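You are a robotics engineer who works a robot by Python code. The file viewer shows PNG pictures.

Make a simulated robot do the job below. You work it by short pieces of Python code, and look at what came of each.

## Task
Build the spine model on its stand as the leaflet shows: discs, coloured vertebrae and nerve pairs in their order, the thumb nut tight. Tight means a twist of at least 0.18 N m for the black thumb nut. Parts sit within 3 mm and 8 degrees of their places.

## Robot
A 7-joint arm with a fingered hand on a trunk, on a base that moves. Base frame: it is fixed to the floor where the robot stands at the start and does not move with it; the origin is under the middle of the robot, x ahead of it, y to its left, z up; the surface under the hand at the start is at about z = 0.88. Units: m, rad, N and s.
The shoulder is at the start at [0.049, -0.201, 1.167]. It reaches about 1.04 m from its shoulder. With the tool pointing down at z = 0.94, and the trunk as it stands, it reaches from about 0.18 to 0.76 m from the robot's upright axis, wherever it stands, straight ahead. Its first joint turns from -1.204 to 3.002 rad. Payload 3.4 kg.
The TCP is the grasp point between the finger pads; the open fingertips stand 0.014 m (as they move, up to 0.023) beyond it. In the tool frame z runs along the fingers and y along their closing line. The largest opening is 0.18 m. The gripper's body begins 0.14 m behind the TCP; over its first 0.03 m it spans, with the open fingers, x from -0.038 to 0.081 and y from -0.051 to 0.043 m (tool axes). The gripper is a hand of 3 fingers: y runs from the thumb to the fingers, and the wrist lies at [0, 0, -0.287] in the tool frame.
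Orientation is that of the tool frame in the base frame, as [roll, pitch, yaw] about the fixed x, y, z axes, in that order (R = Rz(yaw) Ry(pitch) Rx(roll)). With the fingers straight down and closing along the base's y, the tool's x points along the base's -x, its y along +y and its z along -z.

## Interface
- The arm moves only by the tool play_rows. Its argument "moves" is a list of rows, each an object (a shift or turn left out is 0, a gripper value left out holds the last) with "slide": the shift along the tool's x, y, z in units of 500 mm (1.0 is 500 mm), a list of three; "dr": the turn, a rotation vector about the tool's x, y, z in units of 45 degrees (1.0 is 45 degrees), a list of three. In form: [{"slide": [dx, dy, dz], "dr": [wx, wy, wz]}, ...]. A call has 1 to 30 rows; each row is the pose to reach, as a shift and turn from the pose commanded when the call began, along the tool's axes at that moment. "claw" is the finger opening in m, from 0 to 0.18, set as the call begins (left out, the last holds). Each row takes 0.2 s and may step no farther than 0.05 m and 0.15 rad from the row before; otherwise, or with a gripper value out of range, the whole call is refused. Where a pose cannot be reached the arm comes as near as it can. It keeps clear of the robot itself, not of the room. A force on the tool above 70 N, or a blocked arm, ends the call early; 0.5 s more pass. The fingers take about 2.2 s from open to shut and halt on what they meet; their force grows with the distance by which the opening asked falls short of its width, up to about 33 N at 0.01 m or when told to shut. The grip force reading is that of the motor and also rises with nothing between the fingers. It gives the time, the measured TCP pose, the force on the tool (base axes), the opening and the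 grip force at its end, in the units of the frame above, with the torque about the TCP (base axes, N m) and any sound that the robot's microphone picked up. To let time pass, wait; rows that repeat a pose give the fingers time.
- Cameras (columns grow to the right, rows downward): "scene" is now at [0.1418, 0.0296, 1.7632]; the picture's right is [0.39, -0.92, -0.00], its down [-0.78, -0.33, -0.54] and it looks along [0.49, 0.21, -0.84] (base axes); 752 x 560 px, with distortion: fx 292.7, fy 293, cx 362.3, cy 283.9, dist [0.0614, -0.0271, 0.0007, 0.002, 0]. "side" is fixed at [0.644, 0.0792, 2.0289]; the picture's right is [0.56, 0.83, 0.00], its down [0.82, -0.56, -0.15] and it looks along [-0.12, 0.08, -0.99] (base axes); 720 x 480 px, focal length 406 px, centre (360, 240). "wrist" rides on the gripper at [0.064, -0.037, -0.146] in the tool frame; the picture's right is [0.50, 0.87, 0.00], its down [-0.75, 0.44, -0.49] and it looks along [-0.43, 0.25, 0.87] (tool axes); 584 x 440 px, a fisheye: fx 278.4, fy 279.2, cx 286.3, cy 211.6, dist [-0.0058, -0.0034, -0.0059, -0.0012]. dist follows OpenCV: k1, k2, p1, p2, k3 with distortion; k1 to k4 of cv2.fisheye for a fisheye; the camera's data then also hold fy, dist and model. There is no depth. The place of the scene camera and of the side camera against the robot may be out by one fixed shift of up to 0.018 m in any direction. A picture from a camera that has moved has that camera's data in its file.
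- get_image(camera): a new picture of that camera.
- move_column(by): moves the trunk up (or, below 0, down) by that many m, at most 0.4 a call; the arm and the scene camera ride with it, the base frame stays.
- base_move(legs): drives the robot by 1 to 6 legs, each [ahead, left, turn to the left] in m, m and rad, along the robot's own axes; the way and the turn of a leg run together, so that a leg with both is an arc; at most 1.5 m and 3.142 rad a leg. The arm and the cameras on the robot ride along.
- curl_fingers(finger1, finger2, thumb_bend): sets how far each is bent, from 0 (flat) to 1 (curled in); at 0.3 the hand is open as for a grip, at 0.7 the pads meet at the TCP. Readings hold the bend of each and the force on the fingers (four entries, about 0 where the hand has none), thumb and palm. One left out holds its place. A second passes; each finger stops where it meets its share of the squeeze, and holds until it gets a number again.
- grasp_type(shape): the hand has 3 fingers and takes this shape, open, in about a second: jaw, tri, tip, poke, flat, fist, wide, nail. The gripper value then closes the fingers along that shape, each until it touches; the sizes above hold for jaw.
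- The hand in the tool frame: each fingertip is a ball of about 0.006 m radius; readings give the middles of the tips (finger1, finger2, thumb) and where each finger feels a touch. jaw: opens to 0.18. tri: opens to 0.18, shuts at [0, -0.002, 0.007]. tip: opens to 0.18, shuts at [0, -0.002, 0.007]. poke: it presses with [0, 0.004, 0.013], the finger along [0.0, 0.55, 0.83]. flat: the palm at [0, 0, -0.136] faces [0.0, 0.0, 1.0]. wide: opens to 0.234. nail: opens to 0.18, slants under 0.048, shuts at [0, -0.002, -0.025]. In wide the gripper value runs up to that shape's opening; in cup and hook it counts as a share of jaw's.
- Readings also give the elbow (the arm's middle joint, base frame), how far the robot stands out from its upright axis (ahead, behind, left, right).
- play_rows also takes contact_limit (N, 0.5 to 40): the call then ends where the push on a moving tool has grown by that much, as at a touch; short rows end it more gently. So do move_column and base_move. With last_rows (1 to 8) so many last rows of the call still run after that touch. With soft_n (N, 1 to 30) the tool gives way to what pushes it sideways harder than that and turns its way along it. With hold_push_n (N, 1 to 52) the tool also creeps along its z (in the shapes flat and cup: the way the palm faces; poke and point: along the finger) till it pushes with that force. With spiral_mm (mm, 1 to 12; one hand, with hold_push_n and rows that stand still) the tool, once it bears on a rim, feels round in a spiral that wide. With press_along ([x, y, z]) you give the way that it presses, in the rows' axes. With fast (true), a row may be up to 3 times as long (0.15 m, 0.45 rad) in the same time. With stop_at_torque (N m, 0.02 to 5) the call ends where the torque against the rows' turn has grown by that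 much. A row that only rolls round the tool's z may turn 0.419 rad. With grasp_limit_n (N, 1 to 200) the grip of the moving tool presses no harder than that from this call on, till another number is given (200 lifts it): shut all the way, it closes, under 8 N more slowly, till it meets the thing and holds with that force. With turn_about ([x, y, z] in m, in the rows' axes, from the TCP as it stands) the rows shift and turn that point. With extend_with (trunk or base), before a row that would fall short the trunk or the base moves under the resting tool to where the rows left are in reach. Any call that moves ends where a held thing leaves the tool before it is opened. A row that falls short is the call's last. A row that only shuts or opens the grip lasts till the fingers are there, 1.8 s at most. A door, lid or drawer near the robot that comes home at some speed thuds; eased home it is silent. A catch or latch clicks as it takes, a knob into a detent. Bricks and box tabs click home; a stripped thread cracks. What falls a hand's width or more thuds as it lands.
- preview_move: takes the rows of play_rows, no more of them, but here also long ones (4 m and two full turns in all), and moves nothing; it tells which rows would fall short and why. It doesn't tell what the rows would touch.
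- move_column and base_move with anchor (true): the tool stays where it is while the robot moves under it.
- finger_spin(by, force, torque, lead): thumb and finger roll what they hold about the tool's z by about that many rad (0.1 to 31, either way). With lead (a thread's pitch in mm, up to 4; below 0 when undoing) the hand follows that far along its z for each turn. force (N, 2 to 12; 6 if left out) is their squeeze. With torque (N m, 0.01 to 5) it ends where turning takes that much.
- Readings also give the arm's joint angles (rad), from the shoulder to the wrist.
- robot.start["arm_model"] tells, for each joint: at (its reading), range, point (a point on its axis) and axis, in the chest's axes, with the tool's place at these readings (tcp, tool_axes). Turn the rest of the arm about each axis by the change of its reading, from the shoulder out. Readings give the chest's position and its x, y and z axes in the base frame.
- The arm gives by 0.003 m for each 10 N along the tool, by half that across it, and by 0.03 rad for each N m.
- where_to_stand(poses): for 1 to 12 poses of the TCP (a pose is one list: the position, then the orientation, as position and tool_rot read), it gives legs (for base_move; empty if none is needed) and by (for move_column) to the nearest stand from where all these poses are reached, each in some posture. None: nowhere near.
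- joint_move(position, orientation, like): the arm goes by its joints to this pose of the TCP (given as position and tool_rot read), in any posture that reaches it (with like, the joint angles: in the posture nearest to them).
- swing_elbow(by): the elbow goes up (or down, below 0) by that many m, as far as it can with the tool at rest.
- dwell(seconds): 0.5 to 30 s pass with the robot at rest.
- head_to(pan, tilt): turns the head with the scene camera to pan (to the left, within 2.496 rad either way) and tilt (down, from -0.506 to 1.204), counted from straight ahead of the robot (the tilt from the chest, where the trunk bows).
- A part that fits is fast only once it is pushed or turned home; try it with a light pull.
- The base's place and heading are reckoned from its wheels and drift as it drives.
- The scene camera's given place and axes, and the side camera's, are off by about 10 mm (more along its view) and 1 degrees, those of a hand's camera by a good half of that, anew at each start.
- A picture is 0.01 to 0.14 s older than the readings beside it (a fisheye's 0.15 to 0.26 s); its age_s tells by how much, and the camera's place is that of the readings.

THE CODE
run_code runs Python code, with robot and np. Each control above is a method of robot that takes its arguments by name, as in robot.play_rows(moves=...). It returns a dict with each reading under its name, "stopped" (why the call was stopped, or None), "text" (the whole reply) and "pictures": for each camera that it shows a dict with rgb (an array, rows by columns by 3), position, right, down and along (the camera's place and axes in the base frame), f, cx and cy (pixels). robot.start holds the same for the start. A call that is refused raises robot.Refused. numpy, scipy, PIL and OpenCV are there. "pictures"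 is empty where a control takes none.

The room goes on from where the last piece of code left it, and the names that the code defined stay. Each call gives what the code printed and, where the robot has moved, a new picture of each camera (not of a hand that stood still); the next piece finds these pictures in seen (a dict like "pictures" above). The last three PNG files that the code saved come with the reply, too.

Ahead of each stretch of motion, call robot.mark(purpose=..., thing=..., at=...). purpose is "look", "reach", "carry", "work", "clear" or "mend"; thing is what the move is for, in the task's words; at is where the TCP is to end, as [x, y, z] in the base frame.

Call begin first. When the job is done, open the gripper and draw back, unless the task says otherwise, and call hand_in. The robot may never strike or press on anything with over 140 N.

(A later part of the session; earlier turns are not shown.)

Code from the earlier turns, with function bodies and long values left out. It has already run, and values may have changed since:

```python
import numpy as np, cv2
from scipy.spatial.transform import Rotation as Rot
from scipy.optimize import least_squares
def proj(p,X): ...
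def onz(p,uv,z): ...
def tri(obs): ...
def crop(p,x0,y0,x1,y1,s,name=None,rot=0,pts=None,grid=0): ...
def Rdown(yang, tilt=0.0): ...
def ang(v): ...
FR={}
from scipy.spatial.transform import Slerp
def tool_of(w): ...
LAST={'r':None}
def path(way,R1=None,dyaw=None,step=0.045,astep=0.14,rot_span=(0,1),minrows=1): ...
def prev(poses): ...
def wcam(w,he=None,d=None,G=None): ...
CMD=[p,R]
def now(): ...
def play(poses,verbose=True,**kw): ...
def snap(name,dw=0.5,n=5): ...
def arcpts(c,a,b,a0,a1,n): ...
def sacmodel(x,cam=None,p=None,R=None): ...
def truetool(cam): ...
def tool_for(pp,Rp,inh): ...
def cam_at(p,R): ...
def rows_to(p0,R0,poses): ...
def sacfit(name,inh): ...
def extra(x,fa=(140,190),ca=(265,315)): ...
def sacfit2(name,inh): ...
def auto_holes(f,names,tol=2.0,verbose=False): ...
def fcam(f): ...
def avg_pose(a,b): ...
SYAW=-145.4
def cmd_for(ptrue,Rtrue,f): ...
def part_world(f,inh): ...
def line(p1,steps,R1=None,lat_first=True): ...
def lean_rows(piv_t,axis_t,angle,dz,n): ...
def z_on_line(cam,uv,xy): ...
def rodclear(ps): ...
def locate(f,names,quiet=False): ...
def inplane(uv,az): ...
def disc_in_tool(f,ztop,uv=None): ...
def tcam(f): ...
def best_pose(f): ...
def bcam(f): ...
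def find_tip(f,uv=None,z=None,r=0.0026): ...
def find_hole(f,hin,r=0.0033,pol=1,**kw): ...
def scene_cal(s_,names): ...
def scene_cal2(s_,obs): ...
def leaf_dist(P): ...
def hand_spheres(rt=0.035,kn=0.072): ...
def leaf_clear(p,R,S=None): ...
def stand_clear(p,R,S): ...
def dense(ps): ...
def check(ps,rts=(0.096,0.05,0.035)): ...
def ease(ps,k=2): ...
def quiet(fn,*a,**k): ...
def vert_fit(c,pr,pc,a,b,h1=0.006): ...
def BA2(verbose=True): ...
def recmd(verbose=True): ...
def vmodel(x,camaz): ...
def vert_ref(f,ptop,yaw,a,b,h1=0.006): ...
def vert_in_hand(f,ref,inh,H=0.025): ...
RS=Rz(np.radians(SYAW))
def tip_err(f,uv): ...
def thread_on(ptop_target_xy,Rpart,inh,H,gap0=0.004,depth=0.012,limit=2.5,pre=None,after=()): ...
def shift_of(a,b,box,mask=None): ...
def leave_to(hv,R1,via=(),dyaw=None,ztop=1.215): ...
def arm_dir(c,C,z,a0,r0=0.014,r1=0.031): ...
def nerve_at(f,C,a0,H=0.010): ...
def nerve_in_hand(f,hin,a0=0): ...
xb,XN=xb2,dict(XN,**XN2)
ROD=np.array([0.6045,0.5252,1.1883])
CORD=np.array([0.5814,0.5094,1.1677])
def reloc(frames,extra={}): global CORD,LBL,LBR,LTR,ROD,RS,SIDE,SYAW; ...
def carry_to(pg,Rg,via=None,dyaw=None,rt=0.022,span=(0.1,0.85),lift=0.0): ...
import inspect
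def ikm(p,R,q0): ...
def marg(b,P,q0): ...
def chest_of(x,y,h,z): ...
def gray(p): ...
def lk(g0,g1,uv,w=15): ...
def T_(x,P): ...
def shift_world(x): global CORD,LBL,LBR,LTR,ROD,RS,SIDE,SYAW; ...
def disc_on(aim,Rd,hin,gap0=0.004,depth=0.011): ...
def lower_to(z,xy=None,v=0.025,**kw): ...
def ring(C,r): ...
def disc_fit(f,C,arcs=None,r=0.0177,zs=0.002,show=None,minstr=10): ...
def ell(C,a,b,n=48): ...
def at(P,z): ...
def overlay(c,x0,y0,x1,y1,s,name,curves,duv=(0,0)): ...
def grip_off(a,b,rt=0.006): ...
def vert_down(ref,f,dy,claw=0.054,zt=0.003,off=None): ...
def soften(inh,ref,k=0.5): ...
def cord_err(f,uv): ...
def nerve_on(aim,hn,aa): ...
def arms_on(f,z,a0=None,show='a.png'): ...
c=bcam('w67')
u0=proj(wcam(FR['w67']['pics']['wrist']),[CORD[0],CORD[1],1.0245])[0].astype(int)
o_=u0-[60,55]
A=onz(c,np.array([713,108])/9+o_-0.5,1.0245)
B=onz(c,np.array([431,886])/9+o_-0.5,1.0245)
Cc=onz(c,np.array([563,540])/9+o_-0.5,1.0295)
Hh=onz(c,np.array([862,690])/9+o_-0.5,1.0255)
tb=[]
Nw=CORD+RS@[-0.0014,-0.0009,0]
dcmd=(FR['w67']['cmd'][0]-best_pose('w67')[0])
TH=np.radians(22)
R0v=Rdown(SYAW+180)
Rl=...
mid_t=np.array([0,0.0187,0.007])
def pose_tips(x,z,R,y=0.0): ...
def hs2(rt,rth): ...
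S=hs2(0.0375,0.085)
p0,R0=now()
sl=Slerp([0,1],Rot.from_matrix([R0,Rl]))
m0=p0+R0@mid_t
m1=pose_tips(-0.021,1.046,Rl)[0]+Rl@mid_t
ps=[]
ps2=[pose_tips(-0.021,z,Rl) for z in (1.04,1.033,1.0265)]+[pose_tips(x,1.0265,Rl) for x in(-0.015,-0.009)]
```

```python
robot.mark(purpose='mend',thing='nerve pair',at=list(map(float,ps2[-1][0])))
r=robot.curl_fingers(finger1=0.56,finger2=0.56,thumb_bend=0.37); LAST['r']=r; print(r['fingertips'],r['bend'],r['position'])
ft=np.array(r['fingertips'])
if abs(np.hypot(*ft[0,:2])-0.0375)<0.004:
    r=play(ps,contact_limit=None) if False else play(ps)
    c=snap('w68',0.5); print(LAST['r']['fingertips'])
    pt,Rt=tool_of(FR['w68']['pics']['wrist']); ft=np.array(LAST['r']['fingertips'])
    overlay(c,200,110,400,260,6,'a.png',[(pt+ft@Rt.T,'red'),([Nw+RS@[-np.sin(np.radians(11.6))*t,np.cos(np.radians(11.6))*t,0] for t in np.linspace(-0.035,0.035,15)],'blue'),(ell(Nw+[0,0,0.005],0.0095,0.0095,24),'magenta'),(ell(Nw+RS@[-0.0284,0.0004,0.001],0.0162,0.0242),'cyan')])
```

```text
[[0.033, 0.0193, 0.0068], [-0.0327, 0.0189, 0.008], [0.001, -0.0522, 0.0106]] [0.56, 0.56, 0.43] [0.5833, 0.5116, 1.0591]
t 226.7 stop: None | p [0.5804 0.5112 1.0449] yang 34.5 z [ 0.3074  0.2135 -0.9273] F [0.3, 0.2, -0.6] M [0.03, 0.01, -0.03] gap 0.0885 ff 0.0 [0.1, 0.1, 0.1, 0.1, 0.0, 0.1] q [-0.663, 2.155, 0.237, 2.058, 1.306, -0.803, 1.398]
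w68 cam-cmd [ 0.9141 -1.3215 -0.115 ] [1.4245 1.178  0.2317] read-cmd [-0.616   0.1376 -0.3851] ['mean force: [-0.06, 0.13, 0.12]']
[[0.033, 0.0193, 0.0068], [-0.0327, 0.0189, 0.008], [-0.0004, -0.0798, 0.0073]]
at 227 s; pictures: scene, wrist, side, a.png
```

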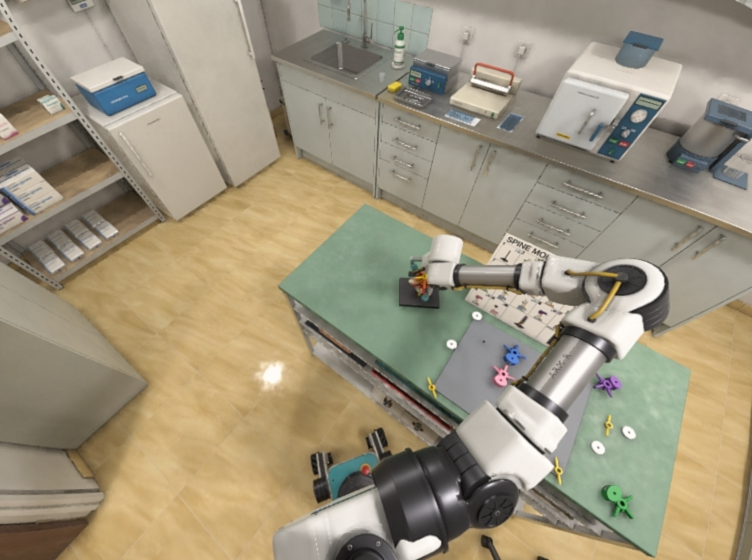

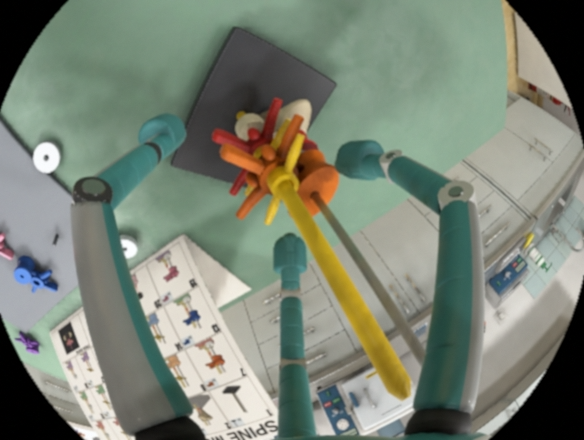

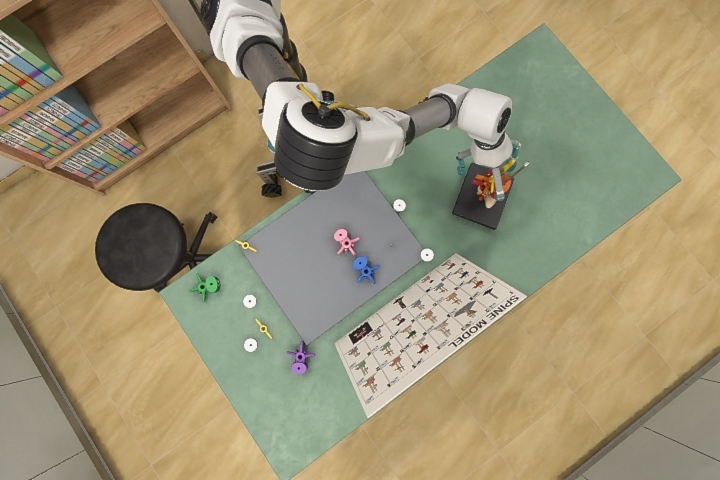

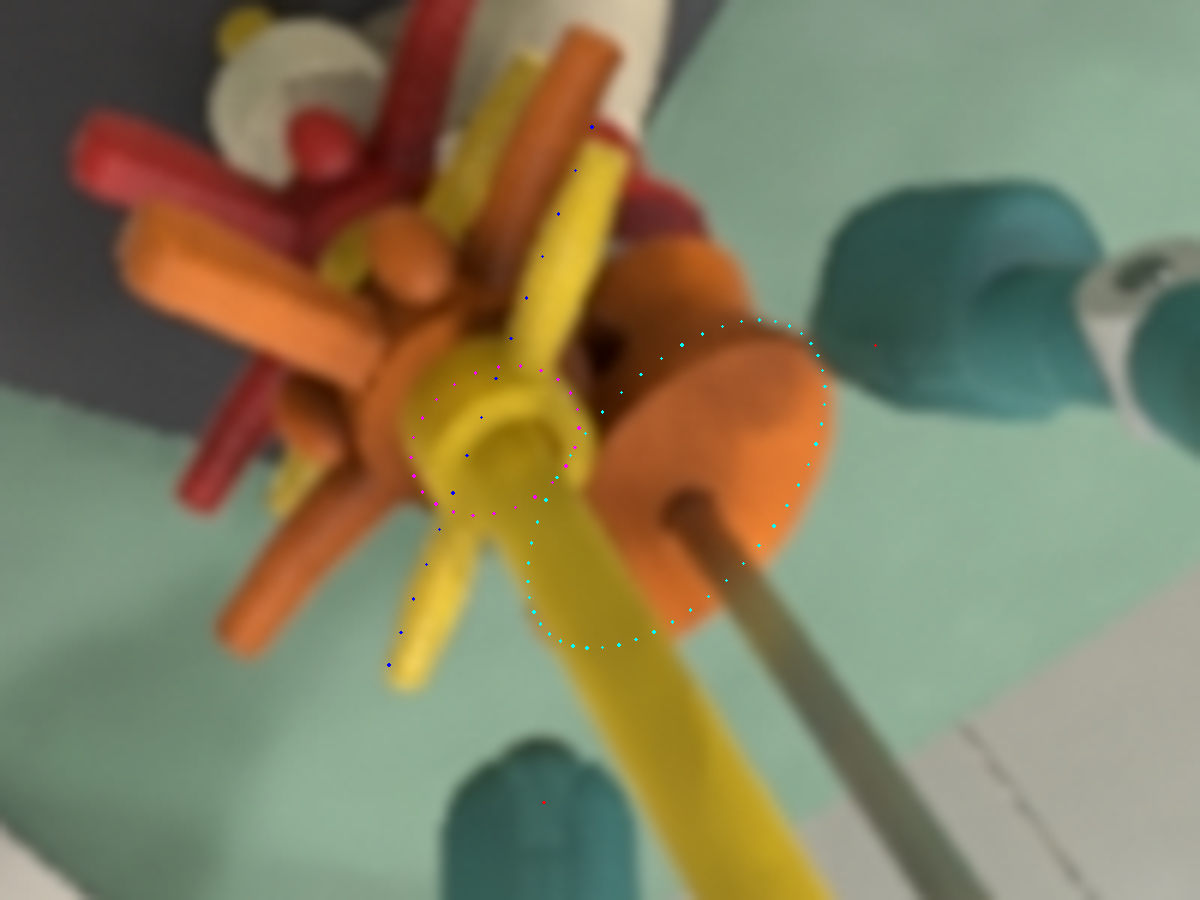

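```python
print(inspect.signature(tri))
c7,c8=bcam('w67'),bcam('w68')
def tri2(cams,uvs):
    f=lambda P:np.concatenate([proj(c,P)[0]-u for c,u in zip(cams,uvs)])
    so=least_squares(f,[CORD[0],CORD[1],1.025],x_scale=1e-3); return so.x,so.fun
o8=np.array([200,110])
OB={'A':([713,108],[607,148]),'B':([431,886],[408,686]),'ring':([563,540],[508,461]),'hole':([862,690],[689,513]),'tpR':([232,808],[240,645]),'spin':([140,210],[140,228])}
Q={}
for k,(a_,b_) in OB.items():
    P,res=tri2([c7,c8],[np.array(a_)/9+o_-0.5,np.array(b_)/6+o8-0.5]); Q[k]=P; print(k,np.round(RS.T@(P-at(CORD,0))*1e3,1),np.round(res,2))
```

```text
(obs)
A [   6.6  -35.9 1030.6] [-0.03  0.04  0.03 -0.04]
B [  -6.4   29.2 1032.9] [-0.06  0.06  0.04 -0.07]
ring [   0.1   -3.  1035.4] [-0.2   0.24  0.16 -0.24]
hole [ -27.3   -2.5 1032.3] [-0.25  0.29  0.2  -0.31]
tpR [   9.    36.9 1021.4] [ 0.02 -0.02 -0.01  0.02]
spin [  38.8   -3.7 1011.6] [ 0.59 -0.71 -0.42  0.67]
at 227 s; pictures: none, as the robot has not moved
```

```python
for z in (1.029,1.032,1.035):
    print(z,np.round(RS.T@(onz(c8,np.array([508,461])/6+o8-0.5,z)-at(CORD,0))*1e3,1),np.round(RS.T@(onz(c8,np.array([689,513])/6+o8-0.5,z-0.004)-at(CORD,0))*1e3,1))
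Nw=onz(c8,np.array([508,461])/6+o8-0.5,1.0325)+(FR['w68']['cmd'][0]-best_pose('w68')[0])*[1,1,0]; Nw[2]=1.0275; print(RS.T@(Nw-CORD))
ft=np.array(LAST['r']['fingertips']); mid_t=(ft[0]+ft[1])/2
r=play([pose_tips(-0.021,z,Rl) for z in (1.042,1.038,1.035,1.032,1.030,1.0285)],contact_limit=2.5)
c=snap('w69',0)
pt,Rt=tool_of(FR['w69']['pics']['wrist'])
overlay(c,200,110,400,280,6,'a.png',[(pt+ft@Rt.T,'red')])
```

```text
1.029 [  -4.4    0.2 1029. ] [ -33.7    1.1 1025. ]
1.032 [  -2.3   -1.2 1032. ] [ -31.    -0.3 1028. ]
1.035 [  -0.2   -2.6 1035. ] [ -28.4   -1.7 1031. ]
[-0.0019 -0.0022 -0.1398]
t 228.9 stop: None | p [0.5801 0.5131 1.0292] yang 34.5 z [ 0.3064  0.2133 -0.9277] F [0.0, -0.8, -0.3] M [-0.02, 0.0, 0.02] gap 0.0898 ff 0.1 [0.0, 0.1, 0.0, 0.0, 0.0, 0.0] q [-0.707, 2.155, 0.241, 2.053, 1.262, -0.782, 1.433]
w69 cam-cmd [ 0.2284 -1.6624  1.2227] [ 0.037   0.6725 -1.5989] read-cmd [-0.459   1.0674  0.9938] []
at 229 s; pictures: scene, wrist, side, a.png
```

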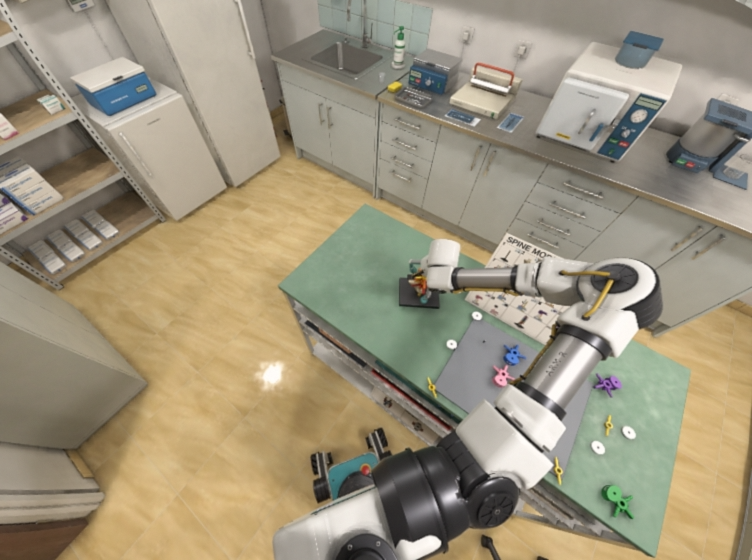

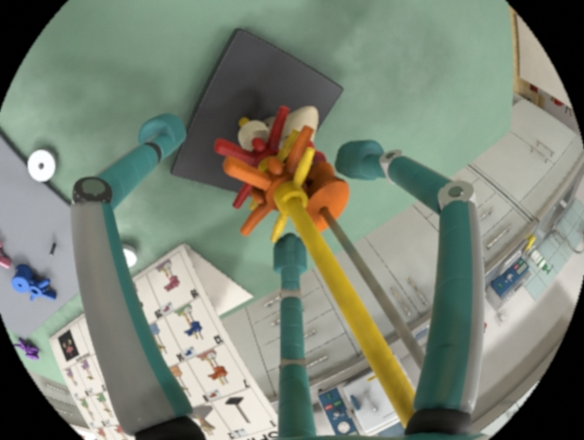

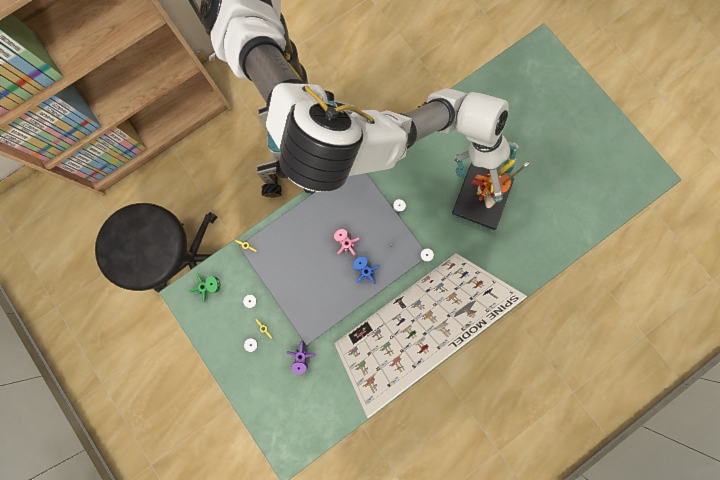

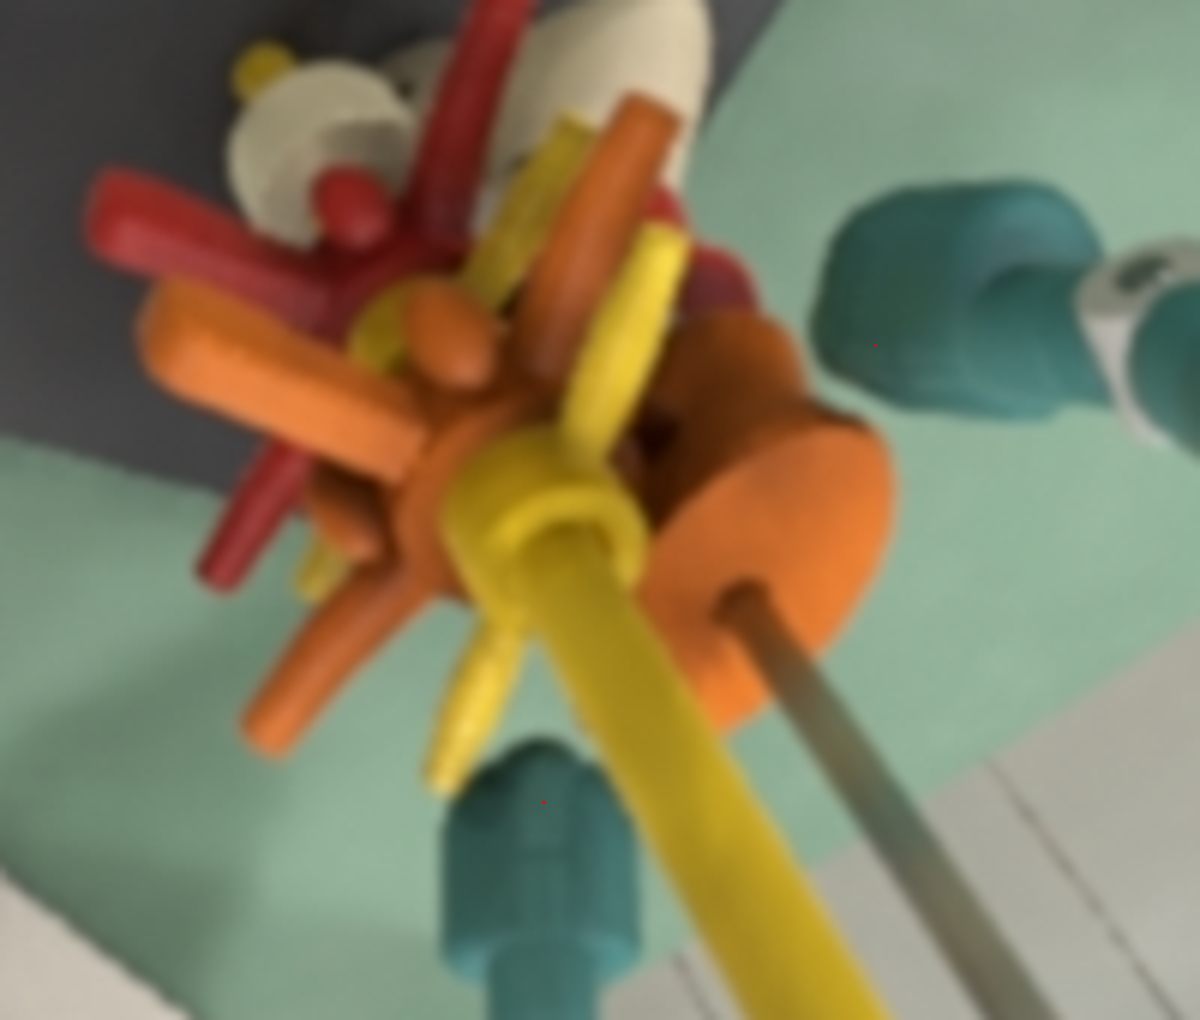

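```python
r=play([pose_tips(x,1.0285,Rl) for x in np.arange(-0.0195,-0.0109,0.0014)],contact_limit=2.0)
c=snap('w70',0.5)
a=arms_on('w70',1.0275)
overlay(c,200,110,400,280,6,'b.png',[])
```

```text
t 230.8 stop: None | p [0.5722 0.5069 1.0285] yang 34.5 z [ 0.3064  0.2133 -0.9277] F [-0.3, -0.4, 0.5] M [0.03, 0.01, -0.01] gap 0.0898 ff 0.0 [0.0, 0.0, 0.0, 0.0, 0.0, 0.0] q [-0.686, 2.138, 0.227, 2.086, 1.234, -0.798, 1.454]
w70 cam-cmd [ 1.096  -1.9766  0.1276] [-0.292   0.635   0.3783] read-cmd [-0.1008  0.3757  0.1938] ['mean force: [-0.01, 0.06, -0.05]']
arms -51.5 (want -55.5) off 2.03 n 10/10
at 231 s; pictures: scene, wrist, side, a.png, b.png
```

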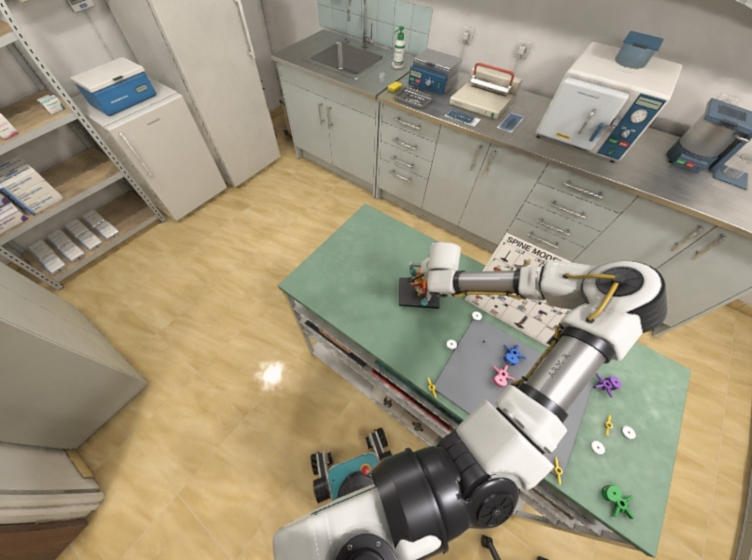

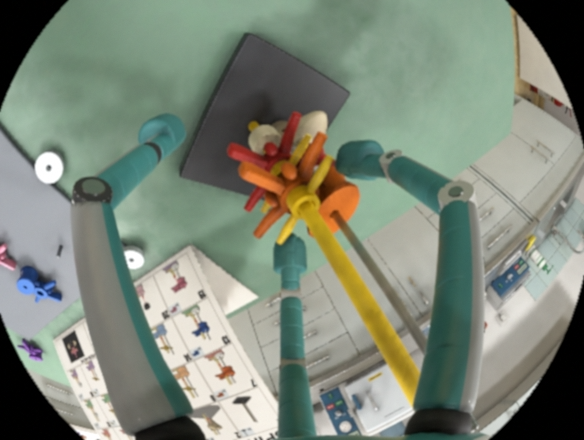

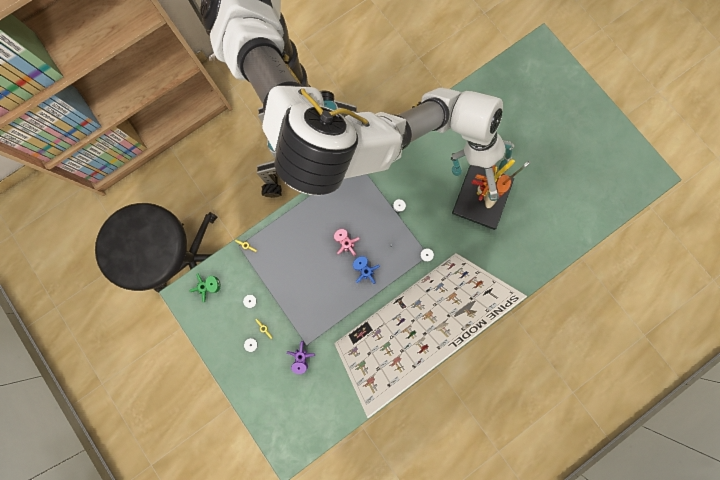

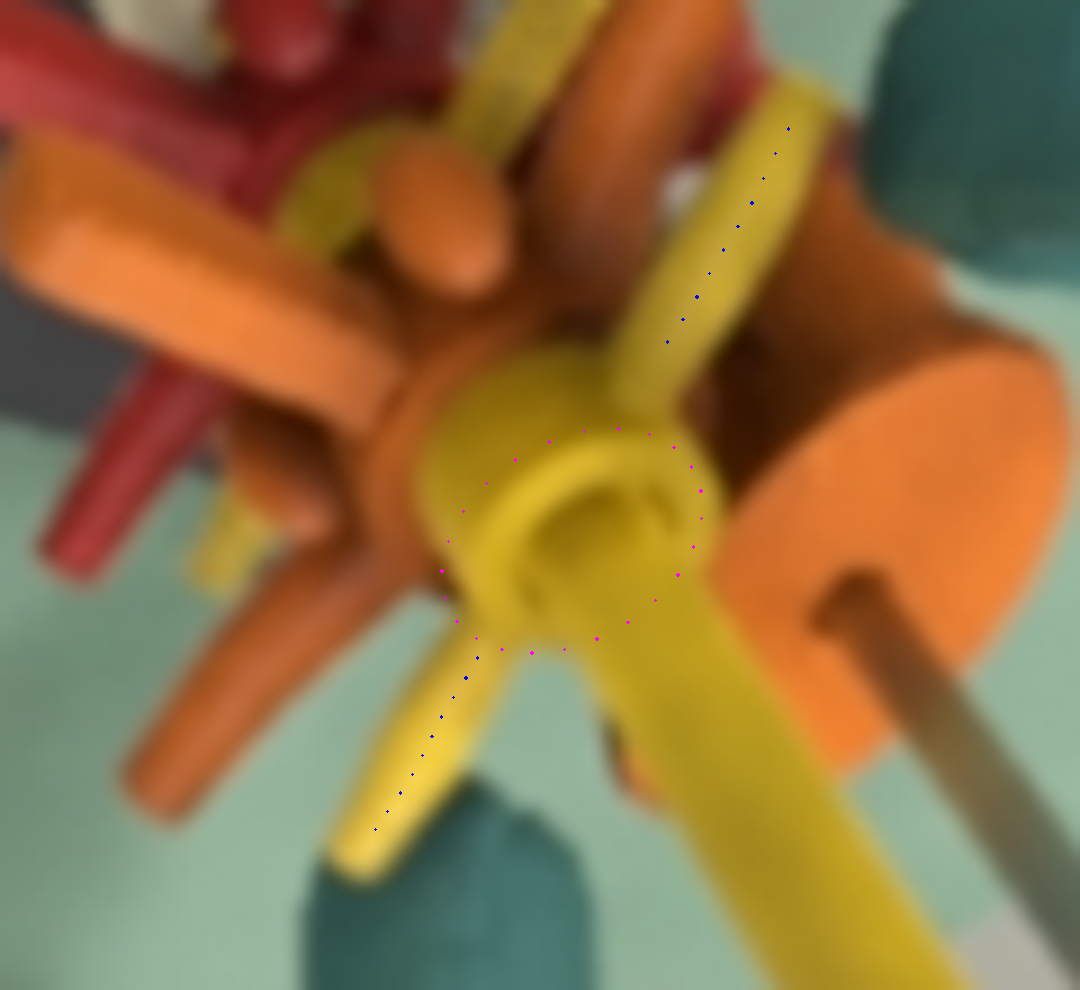

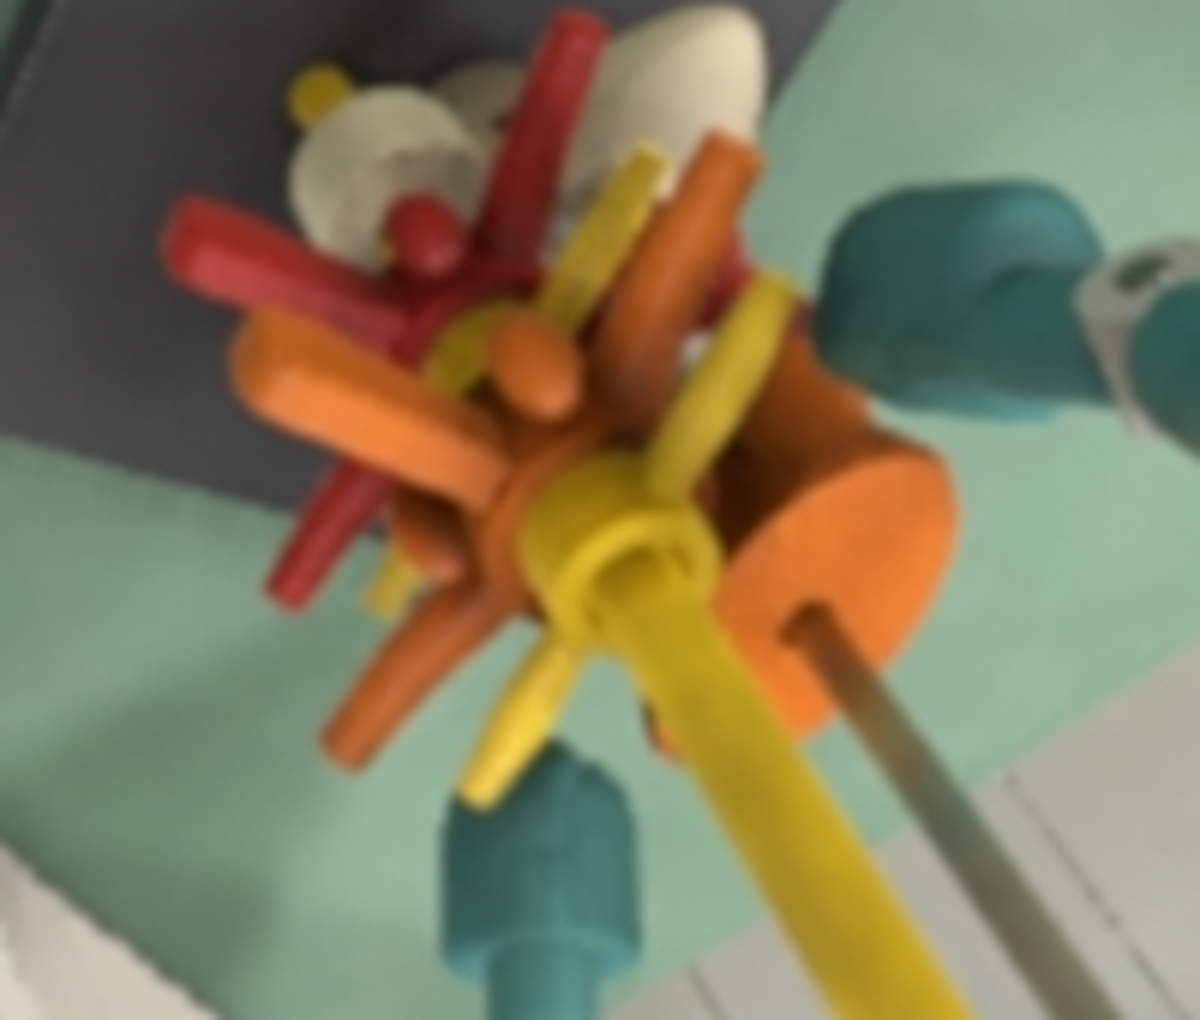

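```python
r=play([pose_tips(x,1.0285,Rl) for x in (-0.0101,-0.0093,-0.0087)],contact_limit=2.0)
c=snap('w71',0.5)
a=arms_on('w71',1.0275)
```

```text
t 232.1 stop: None | p [0.5705 0.5049 1.0274] yang 34.4 z [ 0.3068  0.2143 -0.9273] F [-1.3, 0.4, 0.1] M [-0.04, 0.01, -0.01] gap 0.0898 ff 0.1 [0.1, 0.0, 0.0, 0.0, 0.0, 0.1] q [-0.684, 2.136, 0.225, 2.091, 1.23, -0.799, 1.457]
w71 cam-cmd [ 0.6422 -0.3204  1.0914] [-0.909   0.0682  0.1219] read-cmd [ 0.177  -0.1647 -0.9062] ['mean force: [0.24, 0.35, 0.05]']
arms -54.1 (want -55.5) off 2.71 n 10/10
at 233 s; pictures: scene, wrist, side, a.png
```

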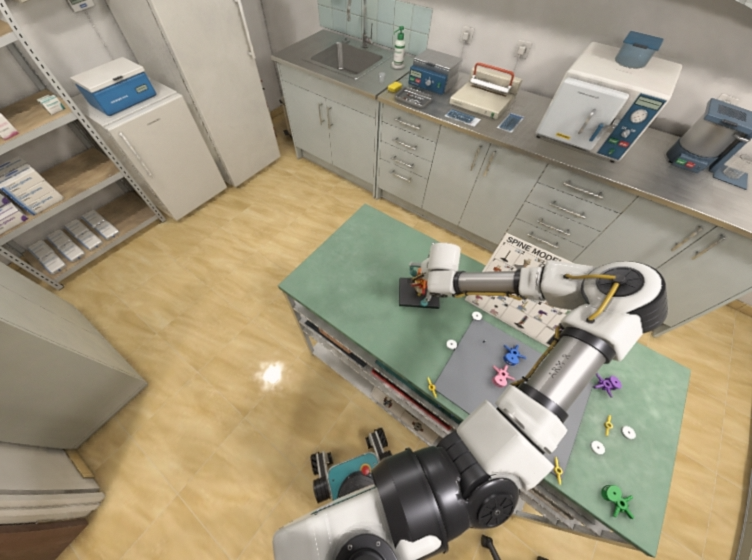

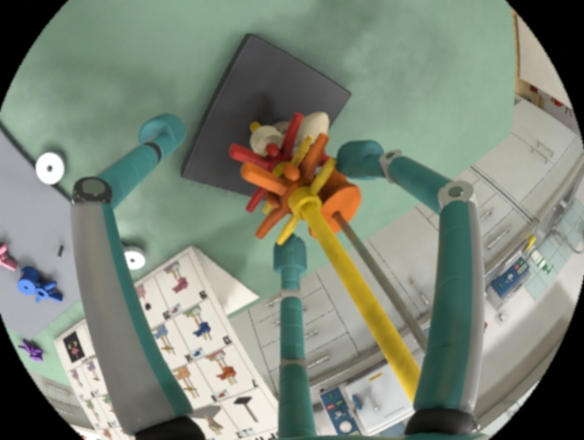

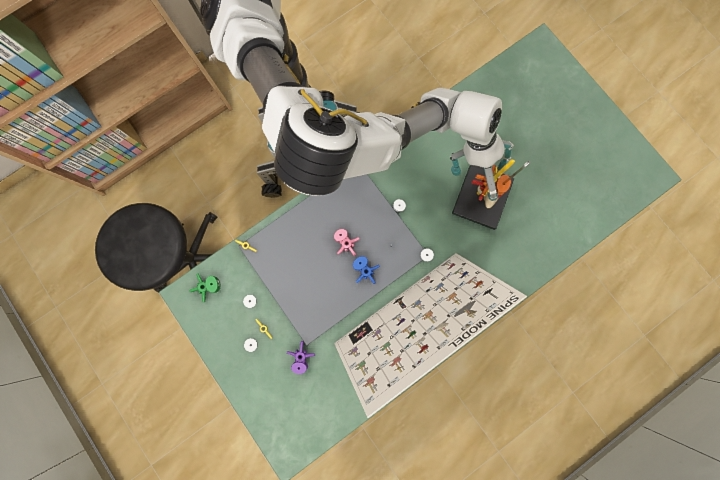

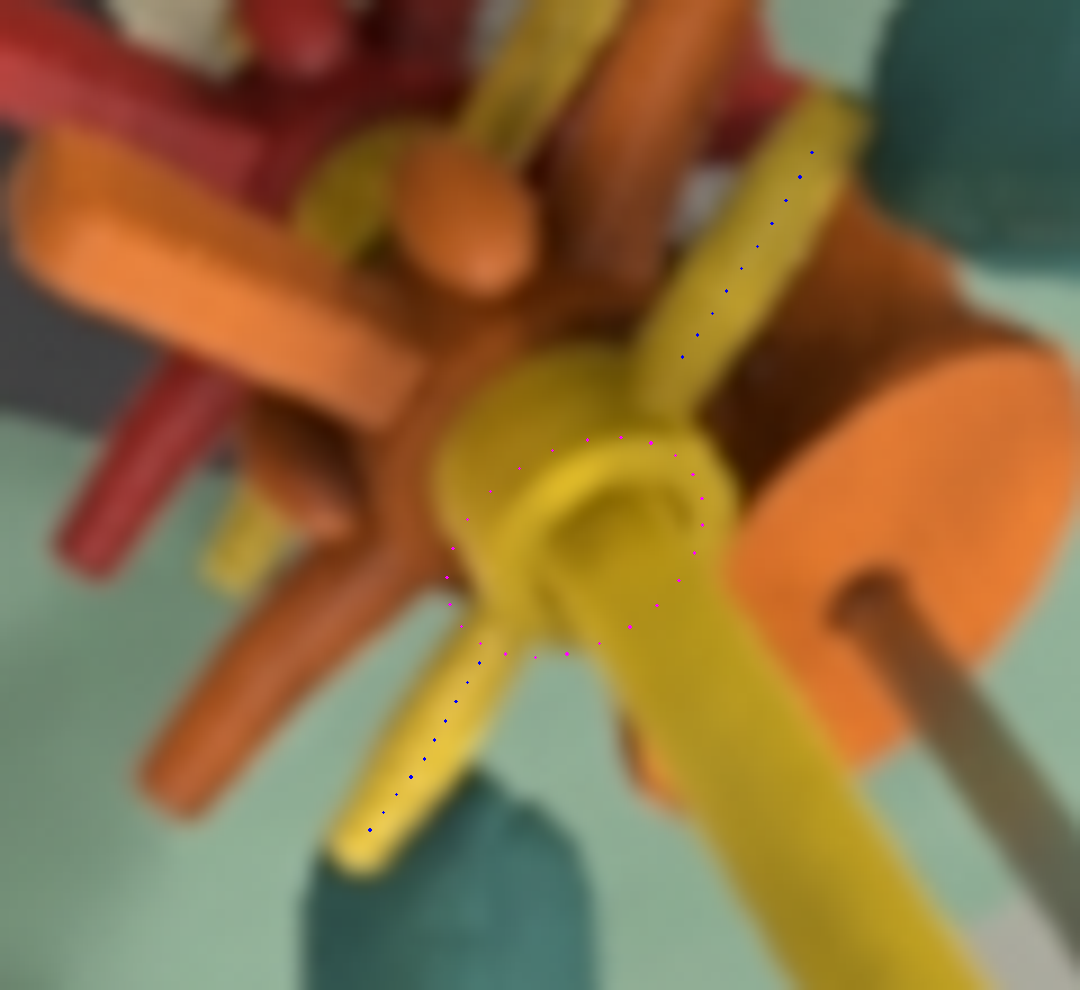

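```python
r=play([pose_tips(x,1.0285,Rl) for x in (-0.0080,-0.0073)],contact_limit=1.5)
c=snap('w72',0)
a=arms_on('w72',1.0275)
RSk=RS; RS=np.eye(3)
for f in ('w44','w46','w47','w52','w53','w54','w66','w67','w71'):
    for k in ('dC','dA'):
        try: print(f,k,end=' '); disc_fit(f,XN[k],zs=0.002)
        except Exception as e_: print('-')
RS=RSk; print(XN['dC'],XN['dA'])
c=bcam('w53'); u=proj(c,XN['dC'])[0].astype(int); crop(c,u[0]-35,u[1]-30,u[0]+35,u[1]+30,12,'b.png')
c=bcam('w47'); u=proj(c,XN['dC'])[0].astype(int); crop(c,u[0]-40,u[1]-30,u[0]+40,u[1]+100,8,'c.png')
```

```text
t 233.4 stop: None | p [0.5697 0.5036 1.0292] yang 34.4 z [ 0.3081  0.2125 -0.9273] F [1.2, -0.6, -0.3] M [0.02, -0.03, -0.03] gap 0.0896 ff 0.1 [0.1, 0.1, 0.0, 0.0, 0.0, 0.0] q [-0.681, 2.133, 0.223, 2.096, 1.229, -0.801, 1.459]
w72 cam-cmd [1.1053 0.2584 0.5982] [ 0.7325 -0.0288 -0.9175] read-cmd [ 0.4307 -0.6716  0.9938] []
arms -54.9 (want -55.5) off 1.59 n 10/10
w44 dC disc post,lat,z [ 2.1281 -1.0799  0.147 ] tilt roll,pitch [-13.582   -0.9538] sd [0.4841 0.059  0.47  ] [0.2845 0.2491] n 60.0 res 0.05
w44 dA disc post,lat,z [ 2.4781 -1.1476  0.4629] tilt roll,pitch [ 0.067  -0.6718] sd [1.5421 0.1822 0.7971] [0.3052 0.279 ] n 60.0 res 0.07
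w46 dC disc post,lat,z [ 3.1522 -1.4737 -1.4459] tilt roll,pitch [-13.7238  -1.3856] sd [0.5801 0.0639 0.5481] [0.2517 0.2803] n 60.0 res 0.05
w46 dA disc post,lat,z [ 4.4792 -1.8141 -1.3527] tilt roll,pitch [-0.5987 -1.1688] sd [1.6561 0.2124 0.8297] [0.3594 0.2975] n 60.0 res 0.08
w47 dC disc post,lat,z [ 2.2017 -0.3711 -0.9645] tilt roll,pitch [-13.5468  -1.2285] sd [0.5701 0.0602 0.5446] [0.2449 0.2834] n 60.0 res 0.06
w47 dA disc post,lat,z [ 0.977  -0.3069  0.5853] tilt roll,pitch [-0.0159 -0.63  ] sd [1.5476 0.1525 0.7843] [0.3341 0.283 ] n 60.0 res 0.08
w52 dC disc post,lat,z [ 2.0693  0.951  -1.1653] tilt roll,pitch [-12.1873  -0.4505] sd [0.1954 0.3967 0.7407] [0.4275 0.4267] n 60.0 res 0.08
w52 dA disc post,lat,z [1.5012 0.5524 0.7596] tilt roll,pitch [-0.4316 -1.6912] sd [0.845  0.4449 0.9495] [0.4398 0.4436] n 60.0 res 0.09
w53 dC disc post,lat,z [ 1.6282 -0.1734  0.8996] tilt roll,pitch [-12.9975  -0.4756] sd [0.1784 0.7111 0.7315] [0.2244 0.2013] n 55.0 res 0.04
w53 dA disc post,lat,z [3.2934 1.182  0.3544] tilt roll,pitch [ 0.0628 -1.4656] sd [2.5409 1.9753 2.0821] [0.7719 0.8573] n 27.0 res 0.05
w54 dC disc post,lat,z [1.578  0.7135 0.94  ] tilt roll,pitch [-12.4513  -1.0561] sd [0.2804 1.279  1.4435] [0.2923 0.4222] n 50.0 res 0.03
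w54 dA disc post,lat,z [ 4.7773  2.3038 -0.0653] tilt roll,pitch [ 1.1115 -1.6627] sd [2.0907 1.6092 1.9546] [0.5926 0.6136] n 30.0 res 0.04
w66 dC disc post,lat,z [ 0.789   0.677  -2.9588] tilt roll,pitch [-14.4215   1.2757] sd [0.1136 0.8474 1.1701] [0.8235 1.0411] n 60.0 res 0.07
w66 dA disc post,lat,z [-0.4822  3.0407  0.027 ] tilt roll,pitch [-1.1333 -7.5093] sd [1.3159 2.7234 2.0005] [9.7794 5.914 ] n 16.0 res 0.07
w67 dC disc post,lat,z [-0.3396  0.1189 -0.0108] tilt roll,pitch [-13.6084   0.2726] sd [0.1062 0.7063 0.9648] [0.6654 0.8676] n 60.0 res 0.06
w67 dA disc post,lat,z [-1.7642  2.1622  3.4292] tilt roll,pitch [-3.1789  1.1284] sd [0.7369 1.4326 1.7582] [0.853  0.6679] n 60.0 res 0.14
w71 dC disc post,lat,z [1.1844 1.1209 0.4391] tilt roll,pitch [-14.1394   0.6262] sd [0.1001 0.6537 0.8759] [0.6207 0.6149] n 60.0 res 0.04
w71 dA disc post,lat,z [ 2.4914 -0.0025 -0.4832] tilt roll,pitch [-1.7963 -0.0807] sd [1.5065 1.5599 1.9726] [0.5085 0.5327] n 42.0 res 0.05
[0.4825 0.3054 0.8904] [0.6422 0.2875 0.8944]
at 233 s; pictures: scene, wrist, side, a.png, b.png, c.png
```

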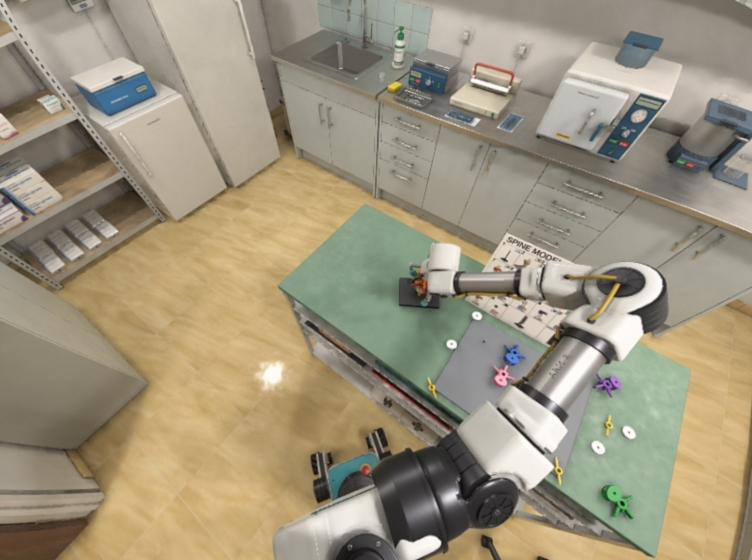

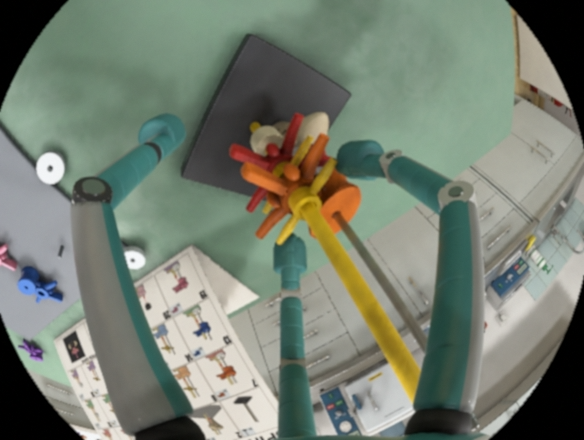

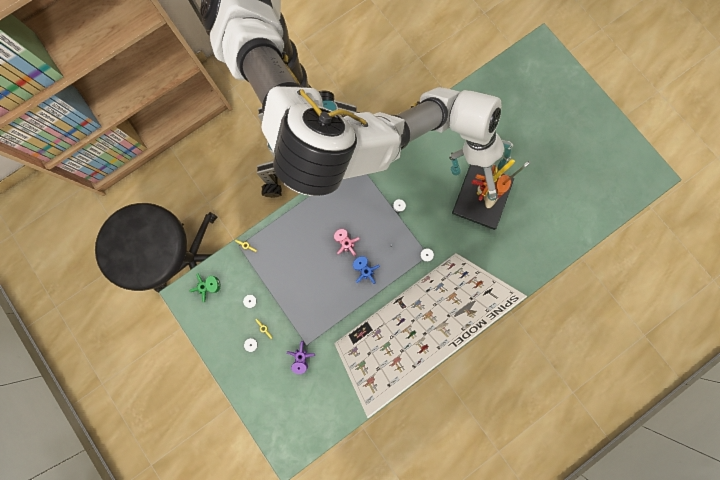

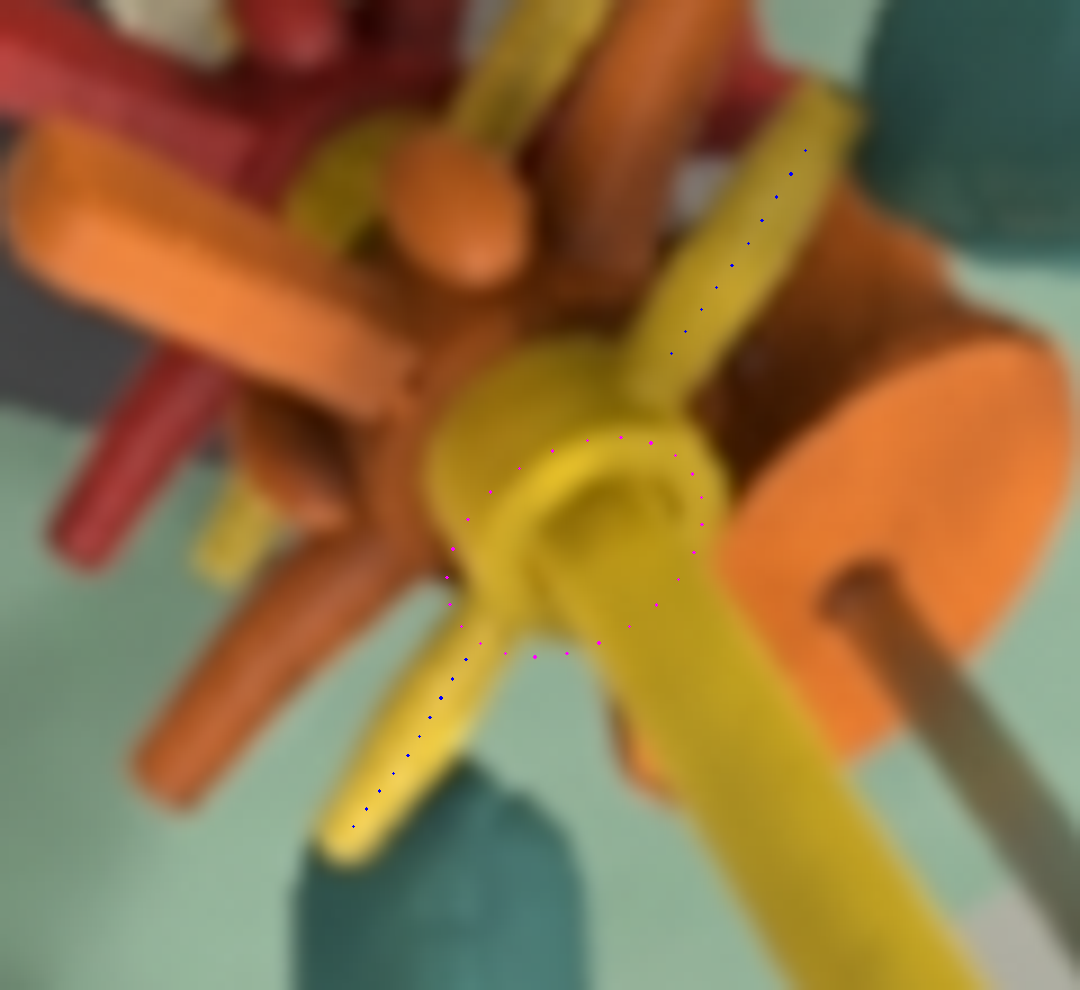

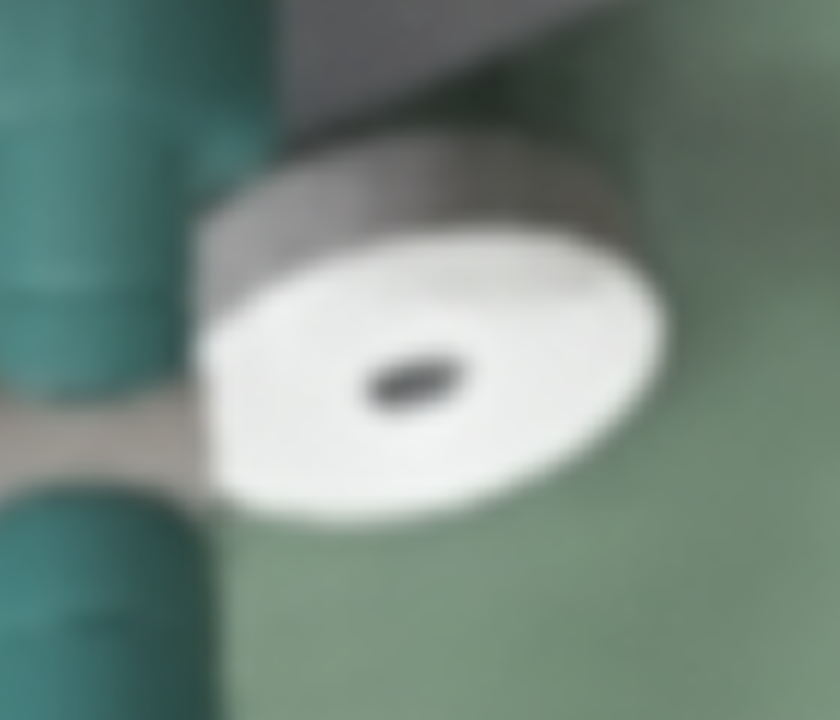

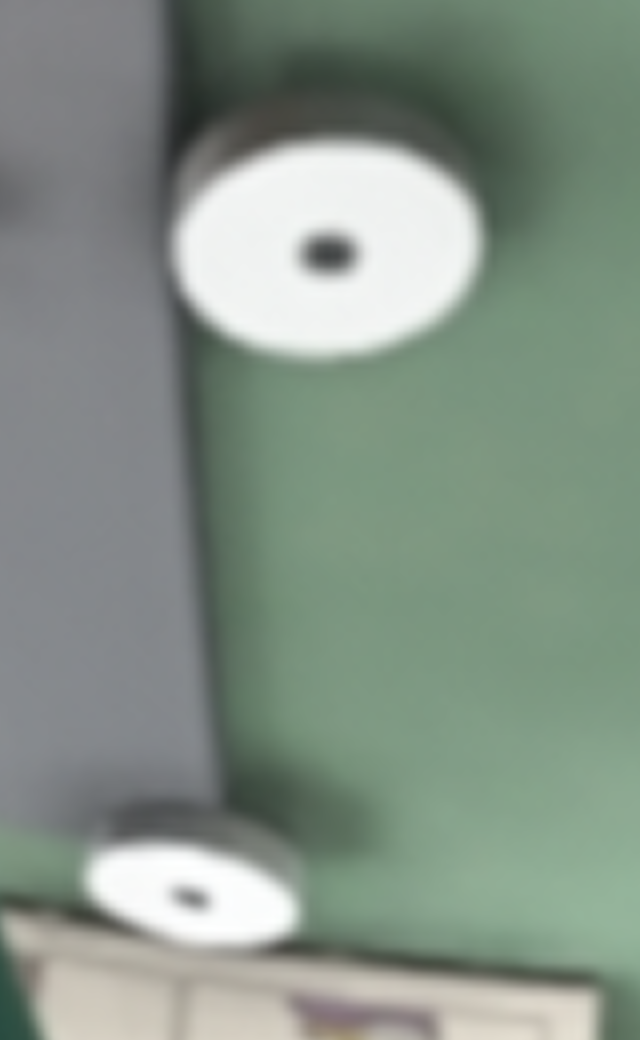

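```python
Cd=np.array([0.4840,0.3056,0.8905]); Rt_=Rot.from_rotvec(np.radians([-13.2,-0.6,0])).as_matrix(); nd=Rt_[:,2]
Rp=Rt_@Rdown(-30); hv=Cd+nd*0.040
first=[pose_tips(-0.0095,1.0295,Rl),pose_tips(-0.0105,1.037,Rl),pose_tips(-0.0085,1.048,Rl),pose_tips(0.006,1.055,Rl),pose_tips(0.035,1.057,Rl)]
keepc=now(); CMD[0],CMD[1]=first[-1]
rest=ease(path([pose_tips(0.075,1.05,Rl)[0],[0.495,0.39,1.0],hv+nd*0.02,hv],Rp,rot_span=(0.15,0.92),step=0.035))
CMD[0],CMD[1]=keepc; ps=first+rest
S=hs2(0.0375,0.08); print(len(ps),prev(ps).split('\n')[0],[stand_clear(p,R,S) for p,R in ps])
print('lowest',[round(float(((p+S[:,:3]@R.T)[:,2]-S[:,3]).min()),3) for p,R in ps])
assert 'every row' in prev(ps) and min(stand_clear(p,R,S) for p,R in ps)>0.008
robot.mark(purpose='reach',thing='disc',at=list(map(float,Cd+nd*0.006)))
r=play(ps)
c=snap('w73',0.6)
RSk=RS; RS=np.eye(3); x=disc_fit('w73',Cd,zs=0.0005,show='a.png'); RS=RSk
```

```text
18 every row is in reach [0.02, 0.021, 0.02, 0.019, 0.033, 0.047, 0.065, 0.07, 0.07, 0.072, 0.074, 0.081, 0.094, 0.098, 0.093, 0.093, 0.094, 0.094]
lowest [0.986, 0.993, 1.004, 1.011, 1.013, 1.01, 1.002, 0.993, 0.983, 0.973, 0.963, 0.954, 0.944, 0.934, 0.922, 0.912, 0.908, 0.906]
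t 237.5 stop: None | p [0.4822 0.3136 0.9298] yang -29.3 z [ 0.0027 -0.2275 -0.9738] F [1.1, -0.6, 0.0] M [0.01, -0.03, 0.0] gap 0.0896 ff 0.1 [0.0, 0.1, 0.0, 0.0, 0.0, 0.0] q [-0.728, 2.005, 0.138, 2.157, 1.548, -1.094, 2.304]
w73 cam-cmd [-0.4036 -2.2885  0.8296] [-2.2259  6.7012  0.2362] read-cmd [-1.3848 -0.9339  0.459 ] ['mean force: [0.01, -0.07, 0.05]']
disc post,lat,z [-0.1251  0.8849 -0.3078] tilt roll,pitch [-13.3718  -0.8268] sd [0.0466 0.2678 0.4017] [0.5132 0.5361] n 60.0 res 0.08
at 238 s; pictures: scene, wrist, side, a.png
```

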